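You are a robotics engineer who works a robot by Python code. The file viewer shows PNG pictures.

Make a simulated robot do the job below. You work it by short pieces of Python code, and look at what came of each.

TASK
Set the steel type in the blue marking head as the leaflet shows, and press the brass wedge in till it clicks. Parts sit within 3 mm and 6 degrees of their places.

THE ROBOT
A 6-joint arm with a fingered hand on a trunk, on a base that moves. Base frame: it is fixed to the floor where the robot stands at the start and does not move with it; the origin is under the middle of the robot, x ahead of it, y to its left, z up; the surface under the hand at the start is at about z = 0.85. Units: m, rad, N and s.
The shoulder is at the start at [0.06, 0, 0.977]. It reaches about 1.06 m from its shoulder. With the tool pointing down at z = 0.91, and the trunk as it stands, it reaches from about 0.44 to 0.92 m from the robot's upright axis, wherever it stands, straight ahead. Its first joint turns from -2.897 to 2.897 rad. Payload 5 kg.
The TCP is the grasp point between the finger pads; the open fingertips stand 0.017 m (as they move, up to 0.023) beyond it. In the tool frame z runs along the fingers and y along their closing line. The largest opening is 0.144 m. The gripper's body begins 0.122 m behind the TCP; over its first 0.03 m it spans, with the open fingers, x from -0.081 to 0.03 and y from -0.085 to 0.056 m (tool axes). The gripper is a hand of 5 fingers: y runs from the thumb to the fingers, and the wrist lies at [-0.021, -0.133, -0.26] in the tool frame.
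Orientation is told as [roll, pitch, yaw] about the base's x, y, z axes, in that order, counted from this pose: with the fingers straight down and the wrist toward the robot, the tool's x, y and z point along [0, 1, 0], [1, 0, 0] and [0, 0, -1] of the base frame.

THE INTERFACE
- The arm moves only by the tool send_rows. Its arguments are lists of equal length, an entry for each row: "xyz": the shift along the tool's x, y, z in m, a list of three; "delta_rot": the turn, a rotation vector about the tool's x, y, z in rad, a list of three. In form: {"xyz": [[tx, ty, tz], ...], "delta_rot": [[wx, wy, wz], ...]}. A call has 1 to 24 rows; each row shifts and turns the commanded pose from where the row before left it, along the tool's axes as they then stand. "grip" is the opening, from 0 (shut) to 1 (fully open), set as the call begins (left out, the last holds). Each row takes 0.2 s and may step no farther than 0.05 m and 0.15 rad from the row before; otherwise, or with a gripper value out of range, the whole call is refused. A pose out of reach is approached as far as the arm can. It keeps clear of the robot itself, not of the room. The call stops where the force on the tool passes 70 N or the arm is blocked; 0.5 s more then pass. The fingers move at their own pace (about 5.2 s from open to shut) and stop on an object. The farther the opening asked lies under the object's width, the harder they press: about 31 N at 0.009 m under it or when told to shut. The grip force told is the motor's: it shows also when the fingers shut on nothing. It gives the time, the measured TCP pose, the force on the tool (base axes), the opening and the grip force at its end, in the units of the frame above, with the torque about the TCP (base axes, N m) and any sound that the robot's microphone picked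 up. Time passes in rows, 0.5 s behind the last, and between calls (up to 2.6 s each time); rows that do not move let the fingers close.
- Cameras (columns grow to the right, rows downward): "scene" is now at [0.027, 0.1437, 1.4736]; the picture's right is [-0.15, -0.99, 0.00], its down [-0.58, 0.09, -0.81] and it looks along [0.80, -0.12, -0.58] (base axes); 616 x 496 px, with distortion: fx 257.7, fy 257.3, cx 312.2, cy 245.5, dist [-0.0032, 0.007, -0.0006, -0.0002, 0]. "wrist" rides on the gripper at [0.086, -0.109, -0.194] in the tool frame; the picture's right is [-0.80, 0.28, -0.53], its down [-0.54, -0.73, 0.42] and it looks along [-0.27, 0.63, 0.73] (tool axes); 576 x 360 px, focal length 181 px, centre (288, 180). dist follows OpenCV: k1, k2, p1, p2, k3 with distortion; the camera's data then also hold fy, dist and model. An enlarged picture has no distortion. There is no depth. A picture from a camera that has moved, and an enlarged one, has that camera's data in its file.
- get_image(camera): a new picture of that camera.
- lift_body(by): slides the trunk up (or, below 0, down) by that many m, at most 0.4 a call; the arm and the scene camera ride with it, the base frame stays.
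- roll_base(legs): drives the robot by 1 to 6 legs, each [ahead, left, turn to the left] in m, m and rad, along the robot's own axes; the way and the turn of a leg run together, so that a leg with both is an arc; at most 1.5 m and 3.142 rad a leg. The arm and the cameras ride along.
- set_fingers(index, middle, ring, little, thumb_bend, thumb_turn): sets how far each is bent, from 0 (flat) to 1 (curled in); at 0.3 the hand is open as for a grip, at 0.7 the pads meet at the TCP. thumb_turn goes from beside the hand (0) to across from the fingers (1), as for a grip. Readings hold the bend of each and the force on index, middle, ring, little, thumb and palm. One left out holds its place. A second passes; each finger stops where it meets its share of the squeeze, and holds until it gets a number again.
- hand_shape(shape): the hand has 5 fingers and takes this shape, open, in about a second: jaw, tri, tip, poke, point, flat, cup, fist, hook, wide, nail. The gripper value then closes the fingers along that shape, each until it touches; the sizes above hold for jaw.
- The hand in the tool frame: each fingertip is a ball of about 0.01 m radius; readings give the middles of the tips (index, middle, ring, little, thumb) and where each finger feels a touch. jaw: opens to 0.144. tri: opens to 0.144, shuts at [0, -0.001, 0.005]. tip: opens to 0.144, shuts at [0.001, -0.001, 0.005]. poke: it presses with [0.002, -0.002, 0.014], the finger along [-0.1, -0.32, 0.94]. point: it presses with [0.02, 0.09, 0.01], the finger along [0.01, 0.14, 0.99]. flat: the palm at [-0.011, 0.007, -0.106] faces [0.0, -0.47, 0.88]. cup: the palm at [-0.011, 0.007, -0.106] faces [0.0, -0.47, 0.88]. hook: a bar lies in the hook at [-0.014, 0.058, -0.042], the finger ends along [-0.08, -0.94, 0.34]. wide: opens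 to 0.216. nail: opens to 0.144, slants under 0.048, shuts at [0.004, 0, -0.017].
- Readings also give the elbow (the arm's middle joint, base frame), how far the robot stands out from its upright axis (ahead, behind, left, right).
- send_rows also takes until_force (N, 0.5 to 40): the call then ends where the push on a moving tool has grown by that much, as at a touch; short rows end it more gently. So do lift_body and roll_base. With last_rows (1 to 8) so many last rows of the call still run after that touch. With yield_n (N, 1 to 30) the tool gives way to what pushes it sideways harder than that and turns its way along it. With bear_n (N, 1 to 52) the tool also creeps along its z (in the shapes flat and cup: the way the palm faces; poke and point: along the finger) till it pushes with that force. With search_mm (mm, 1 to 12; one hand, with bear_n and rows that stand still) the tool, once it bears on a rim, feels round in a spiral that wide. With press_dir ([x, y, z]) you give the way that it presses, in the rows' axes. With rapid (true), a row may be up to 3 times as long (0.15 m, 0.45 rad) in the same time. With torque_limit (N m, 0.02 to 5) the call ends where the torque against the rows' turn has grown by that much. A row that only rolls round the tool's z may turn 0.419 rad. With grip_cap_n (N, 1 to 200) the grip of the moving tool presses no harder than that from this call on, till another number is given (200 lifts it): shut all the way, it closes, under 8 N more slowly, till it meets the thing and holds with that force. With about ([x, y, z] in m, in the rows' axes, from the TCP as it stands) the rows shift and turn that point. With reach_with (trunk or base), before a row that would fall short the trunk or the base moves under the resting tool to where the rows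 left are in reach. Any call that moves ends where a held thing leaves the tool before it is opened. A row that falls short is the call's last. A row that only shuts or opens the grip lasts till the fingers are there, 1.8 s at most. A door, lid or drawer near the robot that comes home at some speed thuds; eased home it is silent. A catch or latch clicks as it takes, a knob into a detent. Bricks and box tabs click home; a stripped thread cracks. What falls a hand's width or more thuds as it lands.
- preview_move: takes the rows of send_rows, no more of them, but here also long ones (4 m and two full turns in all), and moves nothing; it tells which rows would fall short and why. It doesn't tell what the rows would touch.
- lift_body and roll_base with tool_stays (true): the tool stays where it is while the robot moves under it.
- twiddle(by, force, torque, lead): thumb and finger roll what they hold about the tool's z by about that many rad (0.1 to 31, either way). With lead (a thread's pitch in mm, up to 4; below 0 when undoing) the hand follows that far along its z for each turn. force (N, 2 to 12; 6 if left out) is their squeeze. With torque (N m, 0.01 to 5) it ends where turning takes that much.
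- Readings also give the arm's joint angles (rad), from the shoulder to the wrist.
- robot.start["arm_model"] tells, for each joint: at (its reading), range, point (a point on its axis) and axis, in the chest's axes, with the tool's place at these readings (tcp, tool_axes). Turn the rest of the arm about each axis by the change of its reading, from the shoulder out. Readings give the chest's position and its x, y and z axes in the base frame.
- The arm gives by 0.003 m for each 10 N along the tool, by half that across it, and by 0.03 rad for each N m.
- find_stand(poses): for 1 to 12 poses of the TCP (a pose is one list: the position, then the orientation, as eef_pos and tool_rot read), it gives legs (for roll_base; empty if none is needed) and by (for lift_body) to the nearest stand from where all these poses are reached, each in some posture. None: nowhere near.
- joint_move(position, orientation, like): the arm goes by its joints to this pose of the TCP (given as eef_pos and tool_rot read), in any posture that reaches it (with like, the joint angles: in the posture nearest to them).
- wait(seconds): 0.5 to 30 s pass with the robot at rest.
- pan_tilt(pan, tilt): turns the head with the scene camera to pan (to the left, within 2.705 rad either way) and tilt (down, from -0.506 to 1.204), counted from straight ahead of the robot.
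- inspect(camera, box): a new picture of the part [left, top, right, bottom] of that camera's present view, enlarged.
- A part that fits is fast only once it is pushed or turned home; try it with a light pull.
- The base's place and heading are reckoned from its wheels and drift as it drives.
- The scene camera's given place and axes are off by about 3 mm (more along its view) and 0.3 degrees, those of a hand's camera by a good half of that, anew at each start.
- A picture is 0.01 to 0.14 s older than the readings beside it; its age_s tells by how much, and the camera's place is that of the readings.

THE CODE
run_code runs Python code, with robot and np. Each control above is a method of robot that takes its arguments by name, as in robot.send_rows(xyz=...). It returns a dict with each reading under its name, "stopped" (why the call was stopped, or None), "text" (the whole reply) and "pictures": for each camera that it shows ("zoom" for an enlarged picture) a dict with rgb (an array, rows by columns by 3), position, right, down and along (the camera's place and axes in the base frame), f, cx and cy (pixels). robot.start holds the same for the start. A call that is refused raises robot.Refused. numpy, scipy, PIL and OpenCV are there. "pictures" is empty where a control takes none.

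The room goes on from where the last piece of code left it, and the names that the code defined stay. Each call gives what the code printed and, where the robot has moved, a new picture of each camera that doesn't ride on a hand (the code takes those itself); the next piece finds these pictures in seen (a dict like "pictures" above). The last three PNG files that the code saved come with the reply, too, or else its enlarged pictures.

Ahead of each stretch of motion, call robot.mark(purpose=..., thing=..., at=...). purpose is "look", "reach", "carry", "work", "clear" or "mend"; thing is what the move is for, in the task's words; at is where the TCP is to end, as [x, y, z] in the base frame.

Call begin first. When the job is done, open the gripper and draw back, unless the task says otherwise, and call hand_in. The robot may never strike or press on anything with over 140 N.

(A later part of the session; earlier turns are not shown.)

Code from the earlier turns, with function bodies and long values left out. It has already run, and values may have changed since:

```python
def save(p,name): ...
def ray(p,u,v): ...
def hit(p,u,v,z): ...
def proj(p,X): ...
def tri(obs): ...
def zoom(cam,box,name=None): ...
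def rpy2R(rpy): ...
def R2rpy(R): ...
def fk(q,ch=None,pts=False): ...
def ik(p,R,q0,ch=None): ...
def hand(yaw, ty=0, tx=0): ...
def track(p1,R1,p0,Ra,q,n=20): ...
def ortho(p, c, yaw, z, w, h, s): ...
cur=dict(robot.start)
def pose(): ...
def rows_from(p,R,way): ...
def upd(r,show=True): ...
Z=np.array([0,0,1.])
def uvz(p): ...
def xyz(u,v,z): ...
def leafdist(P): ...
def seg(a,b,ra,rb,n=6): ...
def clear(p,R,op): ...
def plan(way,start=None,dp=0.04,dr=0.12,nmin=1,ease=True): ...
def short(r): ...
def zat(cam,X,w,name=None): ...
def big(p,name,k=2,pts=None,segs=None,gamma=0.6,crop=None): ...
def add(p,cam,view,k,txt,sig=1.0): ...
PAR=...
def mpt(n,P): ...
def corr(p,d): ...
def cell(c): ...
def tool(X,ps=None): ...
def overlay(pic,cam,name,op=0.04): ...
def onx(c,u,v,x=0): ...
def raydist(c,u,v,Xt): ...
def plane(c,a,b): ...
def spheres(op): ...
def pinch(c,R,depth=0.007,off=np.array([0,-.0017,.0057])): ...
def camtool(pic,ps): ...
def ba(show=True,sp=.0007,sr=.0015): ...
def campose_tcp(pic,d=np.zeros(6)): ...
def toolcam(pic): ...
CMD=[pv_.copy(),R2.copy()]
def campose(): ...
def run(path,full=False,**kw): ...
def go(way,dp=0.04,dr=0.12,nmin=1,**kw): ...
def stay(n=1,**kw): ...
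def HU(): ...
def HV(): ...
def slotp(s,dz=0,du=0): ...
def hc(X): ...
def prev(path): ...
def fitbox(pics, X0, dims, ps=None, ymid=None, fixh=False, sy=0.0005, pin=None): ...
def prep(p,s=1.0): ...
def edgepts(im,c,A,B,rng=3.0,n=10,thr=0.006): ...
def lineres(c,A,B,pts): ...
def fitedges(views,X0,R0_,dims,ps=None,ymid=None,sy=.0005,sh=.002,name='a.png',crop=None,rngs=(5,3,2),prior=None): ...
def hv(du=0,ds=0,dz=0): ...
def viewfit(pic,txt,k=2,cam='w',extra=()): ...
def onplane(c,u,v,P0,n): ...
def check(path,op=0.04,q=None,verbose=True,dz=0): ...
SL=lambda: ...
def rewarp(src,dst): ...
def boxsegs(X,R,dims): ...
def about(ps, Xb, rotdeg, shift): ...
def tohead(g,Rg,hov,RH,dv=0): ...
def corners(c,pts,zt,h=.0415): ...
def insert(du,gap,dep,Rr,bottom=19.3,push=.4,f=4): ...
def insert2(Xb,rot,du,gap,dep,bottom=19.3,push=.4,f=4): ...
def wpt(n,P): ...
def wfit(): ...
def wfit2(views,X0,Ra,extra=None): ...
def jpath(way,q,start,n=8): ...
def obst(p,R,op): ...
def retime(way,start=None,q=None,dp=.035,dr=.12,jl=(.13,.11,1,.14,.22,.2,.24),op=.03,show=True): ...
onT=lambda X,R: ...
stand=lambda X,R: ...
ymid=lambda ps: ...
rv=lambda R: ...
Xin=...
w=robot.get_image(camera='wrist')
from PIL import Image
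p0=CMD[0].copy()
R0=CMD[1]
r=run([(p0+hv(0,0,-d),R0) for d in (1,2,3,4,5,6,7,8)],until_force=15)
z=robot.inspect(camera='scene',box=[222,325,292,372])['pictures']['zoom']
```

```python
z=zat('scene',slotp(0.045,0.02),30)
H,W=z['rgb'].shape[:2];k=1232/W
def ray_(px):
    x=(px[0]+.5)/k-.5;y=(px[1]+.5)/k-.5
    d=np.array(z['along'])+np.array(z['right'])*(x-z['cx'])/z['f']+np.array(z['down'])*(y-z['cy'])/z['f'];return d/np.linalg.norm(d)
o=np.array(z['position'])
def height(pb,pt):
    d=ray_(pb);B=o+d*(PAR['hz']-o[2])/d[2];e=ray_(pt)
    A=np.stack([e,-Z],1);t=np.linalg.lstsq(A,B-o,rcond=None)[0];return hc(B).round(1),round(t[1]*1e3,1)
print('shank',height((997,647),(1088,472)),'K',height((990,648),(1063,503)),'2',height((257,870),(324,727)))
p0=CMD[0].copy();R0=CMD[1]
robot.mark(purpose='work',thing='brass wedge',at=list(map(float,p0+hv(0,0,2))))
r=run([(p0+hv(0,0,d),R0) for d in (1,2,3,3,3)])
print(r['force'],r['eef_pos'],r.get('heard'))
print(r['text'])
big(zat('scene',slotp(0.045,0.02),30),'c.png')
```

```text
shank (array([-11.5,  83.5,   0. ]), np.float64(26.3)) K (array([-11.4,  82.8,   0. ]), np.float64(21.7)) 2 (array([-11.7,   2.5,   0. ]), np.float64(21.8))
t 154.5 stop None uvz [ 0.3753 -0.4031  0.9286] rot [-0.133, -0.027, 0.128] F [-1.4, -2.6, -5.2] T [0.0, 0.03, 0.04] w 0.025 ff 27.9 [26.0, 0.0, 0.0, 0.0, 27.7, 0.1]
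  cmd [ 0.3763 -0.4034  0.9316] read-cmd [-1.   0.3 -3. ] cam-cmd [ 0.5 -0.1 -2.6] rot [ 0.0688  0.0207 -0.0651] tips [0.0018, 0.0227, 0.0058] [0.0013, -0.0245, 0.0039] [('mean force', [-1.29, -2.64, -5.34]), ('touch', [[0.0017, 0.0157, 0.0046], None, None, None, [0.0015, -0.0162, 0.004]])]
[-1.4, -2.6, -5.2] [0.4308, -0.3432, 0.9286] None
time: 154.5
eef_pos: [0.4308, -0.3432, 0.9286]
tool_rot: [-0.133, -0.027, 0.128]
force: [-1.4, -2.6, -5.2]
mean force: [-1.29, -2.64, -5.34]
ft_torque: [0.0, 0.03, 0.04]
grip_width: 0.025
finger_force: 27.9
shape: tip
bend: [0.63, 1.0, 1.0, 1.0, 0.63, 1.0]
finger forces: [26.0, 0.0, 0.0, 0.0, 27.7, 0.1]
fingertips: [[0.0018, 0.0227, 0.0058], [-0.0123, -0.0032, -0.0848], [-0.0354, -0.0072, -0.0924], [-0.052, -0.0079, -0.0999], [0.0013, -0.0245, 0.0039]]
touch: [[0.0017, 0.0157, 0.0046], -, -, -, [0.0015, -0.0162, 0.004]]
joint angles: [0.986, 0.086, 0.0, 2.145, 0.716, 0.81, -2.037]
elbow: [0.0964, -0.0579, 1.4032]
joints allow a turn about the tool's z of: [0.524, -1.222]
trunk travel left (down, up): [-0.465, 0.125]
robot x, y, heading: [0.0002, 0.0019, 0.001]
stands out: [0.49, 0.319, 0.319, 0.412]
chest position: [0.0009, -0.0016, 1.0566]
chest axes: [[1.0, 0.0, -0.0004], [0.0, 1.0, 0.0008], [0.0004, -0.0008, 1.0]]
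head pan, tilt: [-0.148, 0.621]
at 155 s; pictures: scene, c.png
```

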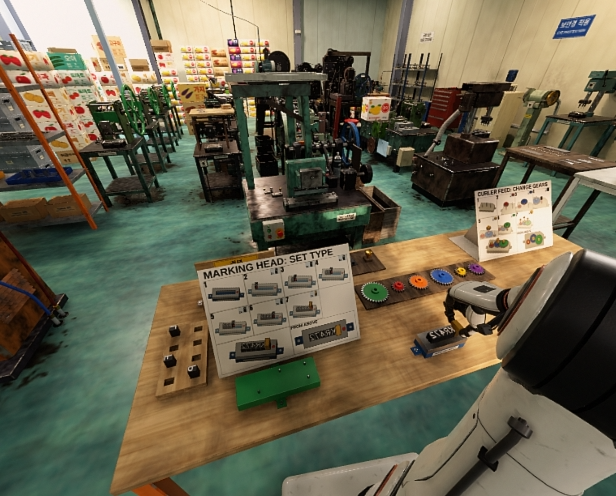

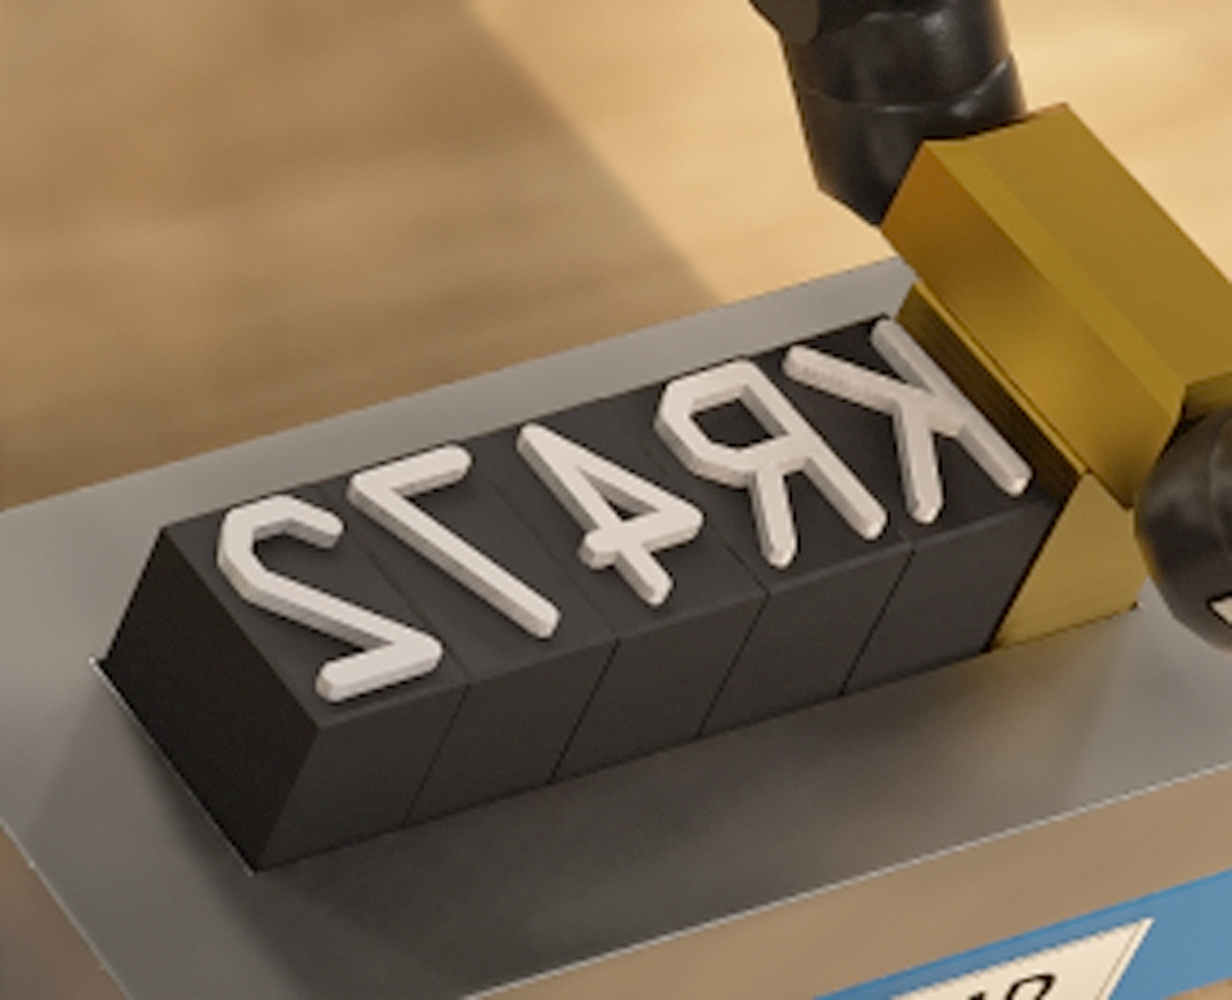

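```python
out=[]
def scan(n,v,d=0):
    if isinstance(v,dict) and 'force' in v and 'time' in v: out.append((v['time'],n,v['force'],v.get('mean force'),v['eef_pos']))
    elif d<2 and isinstance(v,(list,tuple)):
        for i,x in enumerate(v): scan(f'{n}[{i}]',x,d+1)
    elif d<2 and isinstance(v,dict):
        for i,x in list(v.items()): scan(f'{n}[{i}]',x,d+1)
for n,v in list(globals().items()):
    if n!='out' and not n.startswith('__'): scan(n,v)
for o_ in sorted(out,key=lambda t:t[0])[-15:]: print(o_)
```

```text
(127.6, 'LOG[51]', [0.9, 0.0, 1.5], None, [0.767, -0.4144, 0.8778])
(129.5, 'LOG[52]', [-0.1, 0.7, 0.3], [-0.13, 0.02, 0.05], [0.7669, -0.4142, 0.8776])
(133.7, 'LOG[53]', [-0.5, 0.7, -0.7], None, [0.556, -0.4072, 0.9187])
(135.5, 'LOG[54]', [-0.6, -0.7, -0.8], None, [0.556, -0.4086, 0.9048])
(137.4, 'LOG[55]', [0.7, 0.5, -0.5], [-0.07, -0.07, 0.1], [0.5563, -0.4086, 0.9045])
(140.8, 'LOG[56]', [-0.8, -0.4, -0.2], None, [0.565, -0.3961, 0.9413])
(142.7, 'LOG[57]', [0.3, 0.6, -0.2], None, [0.564, -0.3988, 0.9054])
(144.4, 'LOG[58]', [-0.2, 0.1, 0.0], [0.18, 0.07, 0.22], [0.5639, -0.3989, 0.9054])
(147.7, 'LOG[59]', [0.2, 0.4, -2.5], None, [0.4313, -0.35, 0.9585])
(148.8, 'LOG[60]', [-0.3, 0.4, -1.7], None, [0.4326, -0.3438, 0.9468])
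(151.1, 'LOG[61]', [-0.6, -2.1, -1.8], None, [0.4309, -0.3431, 0.9286])
(153.4, 'LOG[62]', [-1.6, -1.0, 0.3], None, [0.4308, -0.3432, 0.9283])
(154.5, 'r', [-1.4, -2.6, -5.2], [-1.29, -2.64, -5.34], [0.4308, -0.3432, 0.9286])
(154.5, 'cur', [-1.4, -2.6, -5.2], [-1.29, -2.64, -5.34], [0.4308, -0.3432, 0.9286])
(154.5, 'LOG[63]', [-1.4, -2.6, -5.2], [-1.29, -2.64, -5.34], [0.4308, -0.3432, 0.9286])
at 155 s; pictures: none, as the robot has not moved
```

```python
p1=CMD[0].copy()
side=np.array([-0.0002,-0.0004,0])
robot.mark(purpose='work',thing='brass wedge',at=list(map(float,p1+hv(0,0,1.6)+side)))
r=run([(p1+hv(0,0,d)+side*d/1.6,R0) for d in (0.8,1.6,1.6,1.6)])
print(r['mean force'],r['eef_pos'],r.get('heard'),r['touch'])
big(zat('scene',slotp(0.045,0.02),30),'c.png')
```

```text
t 155.4 stop None uvz [ 0.3753 -0.4031  0.9287] rot [-0.133, -0.027, 0.128] F [-2.0, -1.2, -7.7] T [-0.03, 0.01, 0.04] w 0.0249 ff 28.2 [25.8, 0.0, 0.0, 0.1, 27.4, 0.0]
  cmd [ 0.3761 -0.4038  0.9332] read-cmd [-0.7  0.7 -4.5] cam-cmd [ 1.4 -0.2 -3. ] rot [ 0.0679  0.0187 -0.0626] tips [0.0018, 0.0227, 0.0058] [0.0013, -0.0245, 0.0039] [('mean force', [-0.95, -2.3, -6.54]), ('touch', [[0.0022, 0.016, 0.0056], None, None, None, [0.001, -0.0161, 0.0038]])]
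[-0.95, -2.3, -6.54] [0.4308, -0.3432, 0.9287] None [[0.0022, 0.016, 0.0056], None, None, None, [0.001, -0.0161, 0.0038]]
at 155 s; pictures: scene, c.png
```

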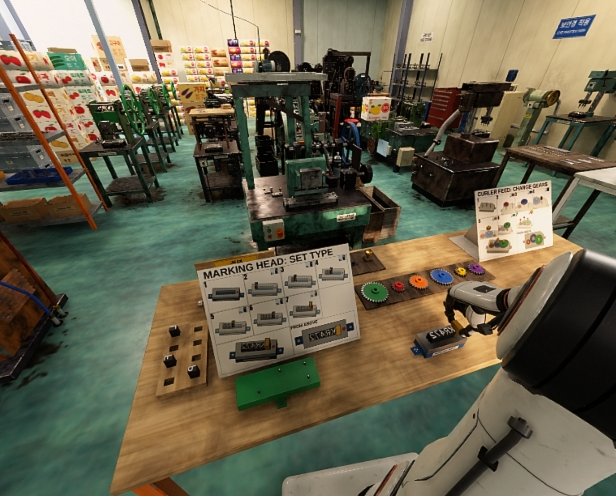

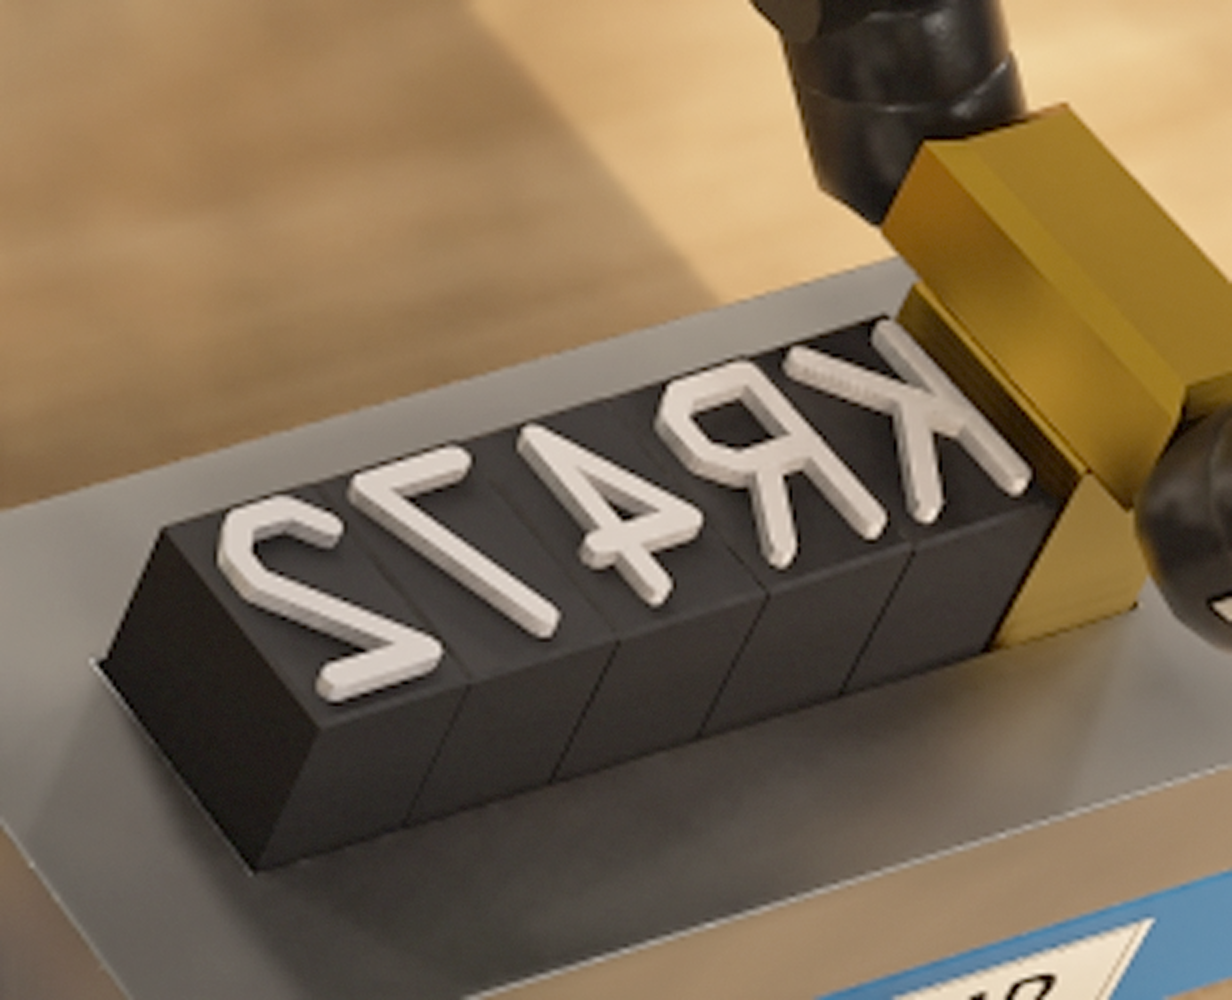

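```python
p1=CMD[0].copy()
pe=p1+np.array([0.0,-0.03,0.13])
X_,W_=rows_from(*CMD,[(p1+hv(0,0,50),R0),(pe,R0)])
print(robot.preview_move(xyz=X_,delta_rot=W_)['text'])
robot.mark(purpose='clear',thing='brass wedge',at=list(map(float,pe)))
r=stay(1,grip=0.062/0.144)
print(r['grip_width'],r['finger forces'],r['force'])
if r['grip_width']>0.045 and max(r['finger forces'])<1.5:
    r=run([(p1+hv(0,0,12),R0),(p1+hv(0,0,35),R0),(p1+np.array([0,-0.005,0.068]),R0),(p1+np.array([0,-0.018,0.103]),R0),(pe,R0)],grip=0.1/0.144,grip_cap_n=200)
big(zat('scene',slotp(0.05,0.02),70),'a.png')
big(zat('scene',slotp(0.075,0.02),30),'c.png')
big(zat('wrist',slotp(0.05,0.02),110),'b.png')
```

```text
every row is in reach
fingertips at the last pose, as now bent (base frame): [[0.455, -0.378, 1.053], [0.426, -0.384, 1.143], [0.426, -0.406, 1.155], [0.425, -0.422, 1.164], [0.408, -0.385, 1.054]]
t 157.9 stop None uvz [ 0.3753 -0.4027  0.9288] rot [-0.134, -0.031, 0.126] F [0.5, -0.5, -0.5] T [-0.01, 0.0, -0.02] w 0.0609 ff 0.1 [0.0, 0.0, 0.0, 0.0, 0.1, 0.1]
  cmd [ 0.3761 -0.4038  0.9332] read-cmd [-0.8  1.1 -4.4] cam-cmd [ 0.7  0.5 -3.4] rot [ 0.0667  0.0159 -0.0663] tips [-0.0004, 0.0414, 0.0063] [0.0007, -0.0431, 0.0043] [('mean force', [0.28, -0.39, -0.65])]
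0.0609 [0.0, 0.0, 0.0, 0.0, 0.1, 0.1] [0.5, -0.5, -0.5]
t 159.5 stop None uvz [ 0.3701 -0.4425  1.0584] rot [-0.134, -0.031, 0.126] F [-1.3, -0.1, -0.1] T [0.03, 0.02, 0.0] w 0.1015 ff 0.0 [0.2, 0.0, 0.0, 0.1, 0.0, 0.0]
  cmd [ 0.3717 -0.4334  1.0632] read-cmd [-1.6 -9.  -4.8] cam-cmd [-0.6 -8.4 -1.8] rot [ 0.0672  0.0157 -0.0662] tips [-0.0002, 0.0601, 0.0058] [0.0006, -0.0604, 0.0039] []
at 160 s; pictures: scene, a.png, c.png, b.png
```

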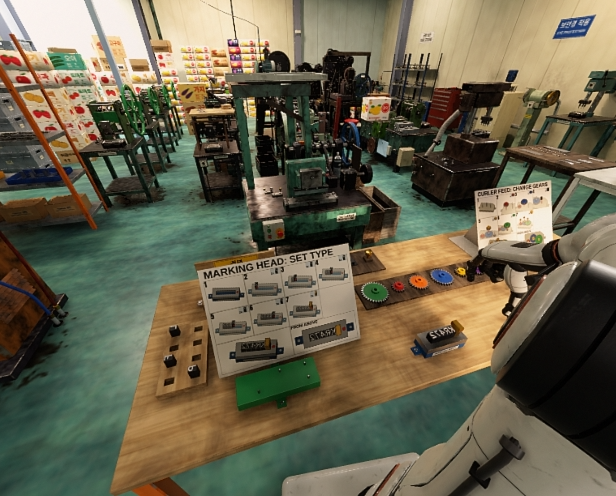

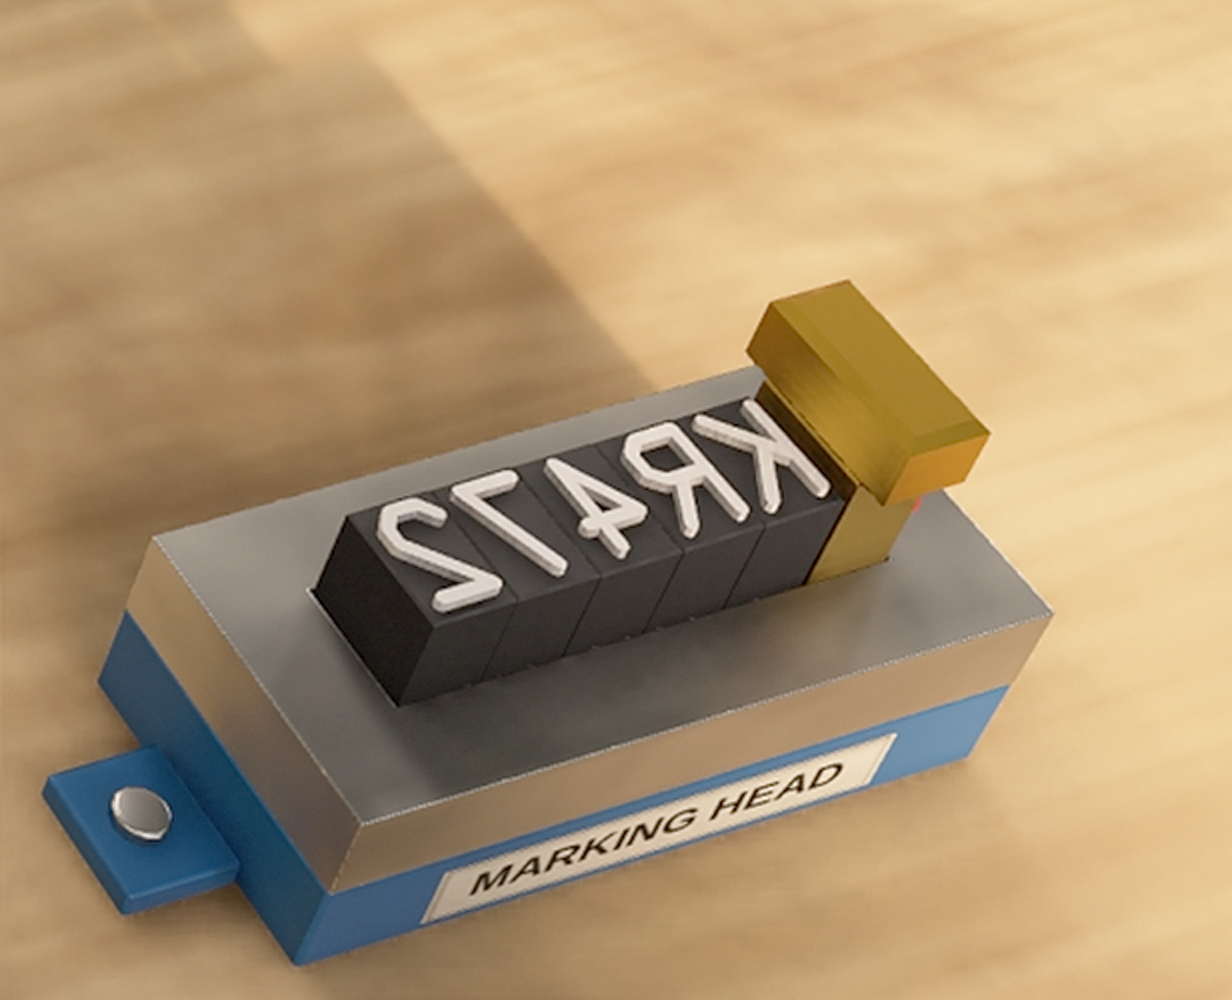

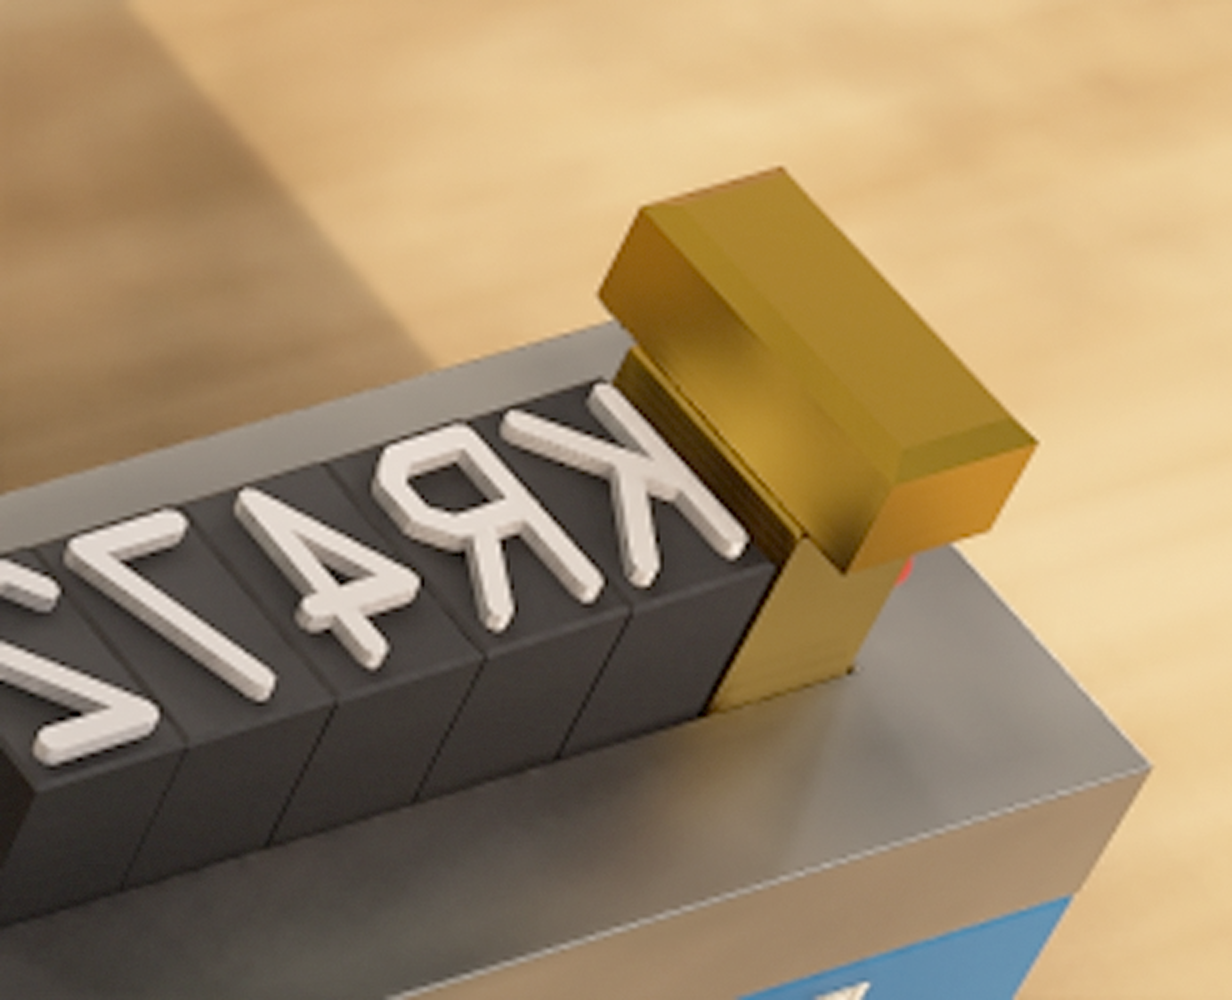

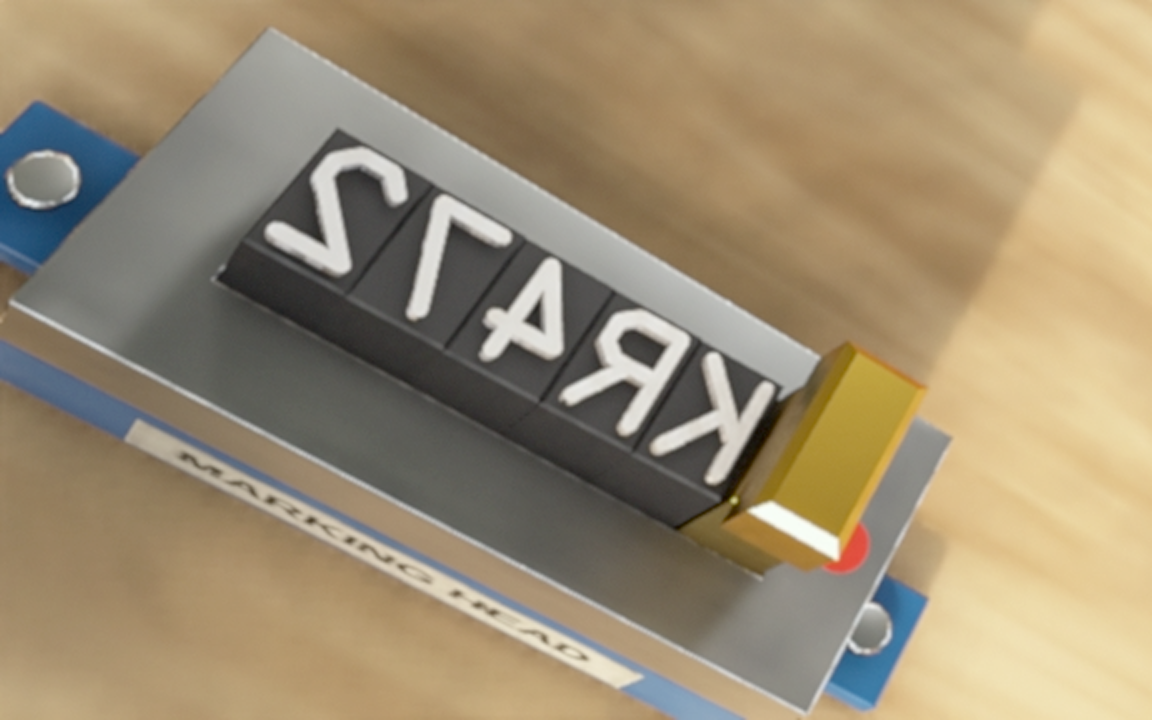

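Request:
hand_in()

```text
Handed in.
```

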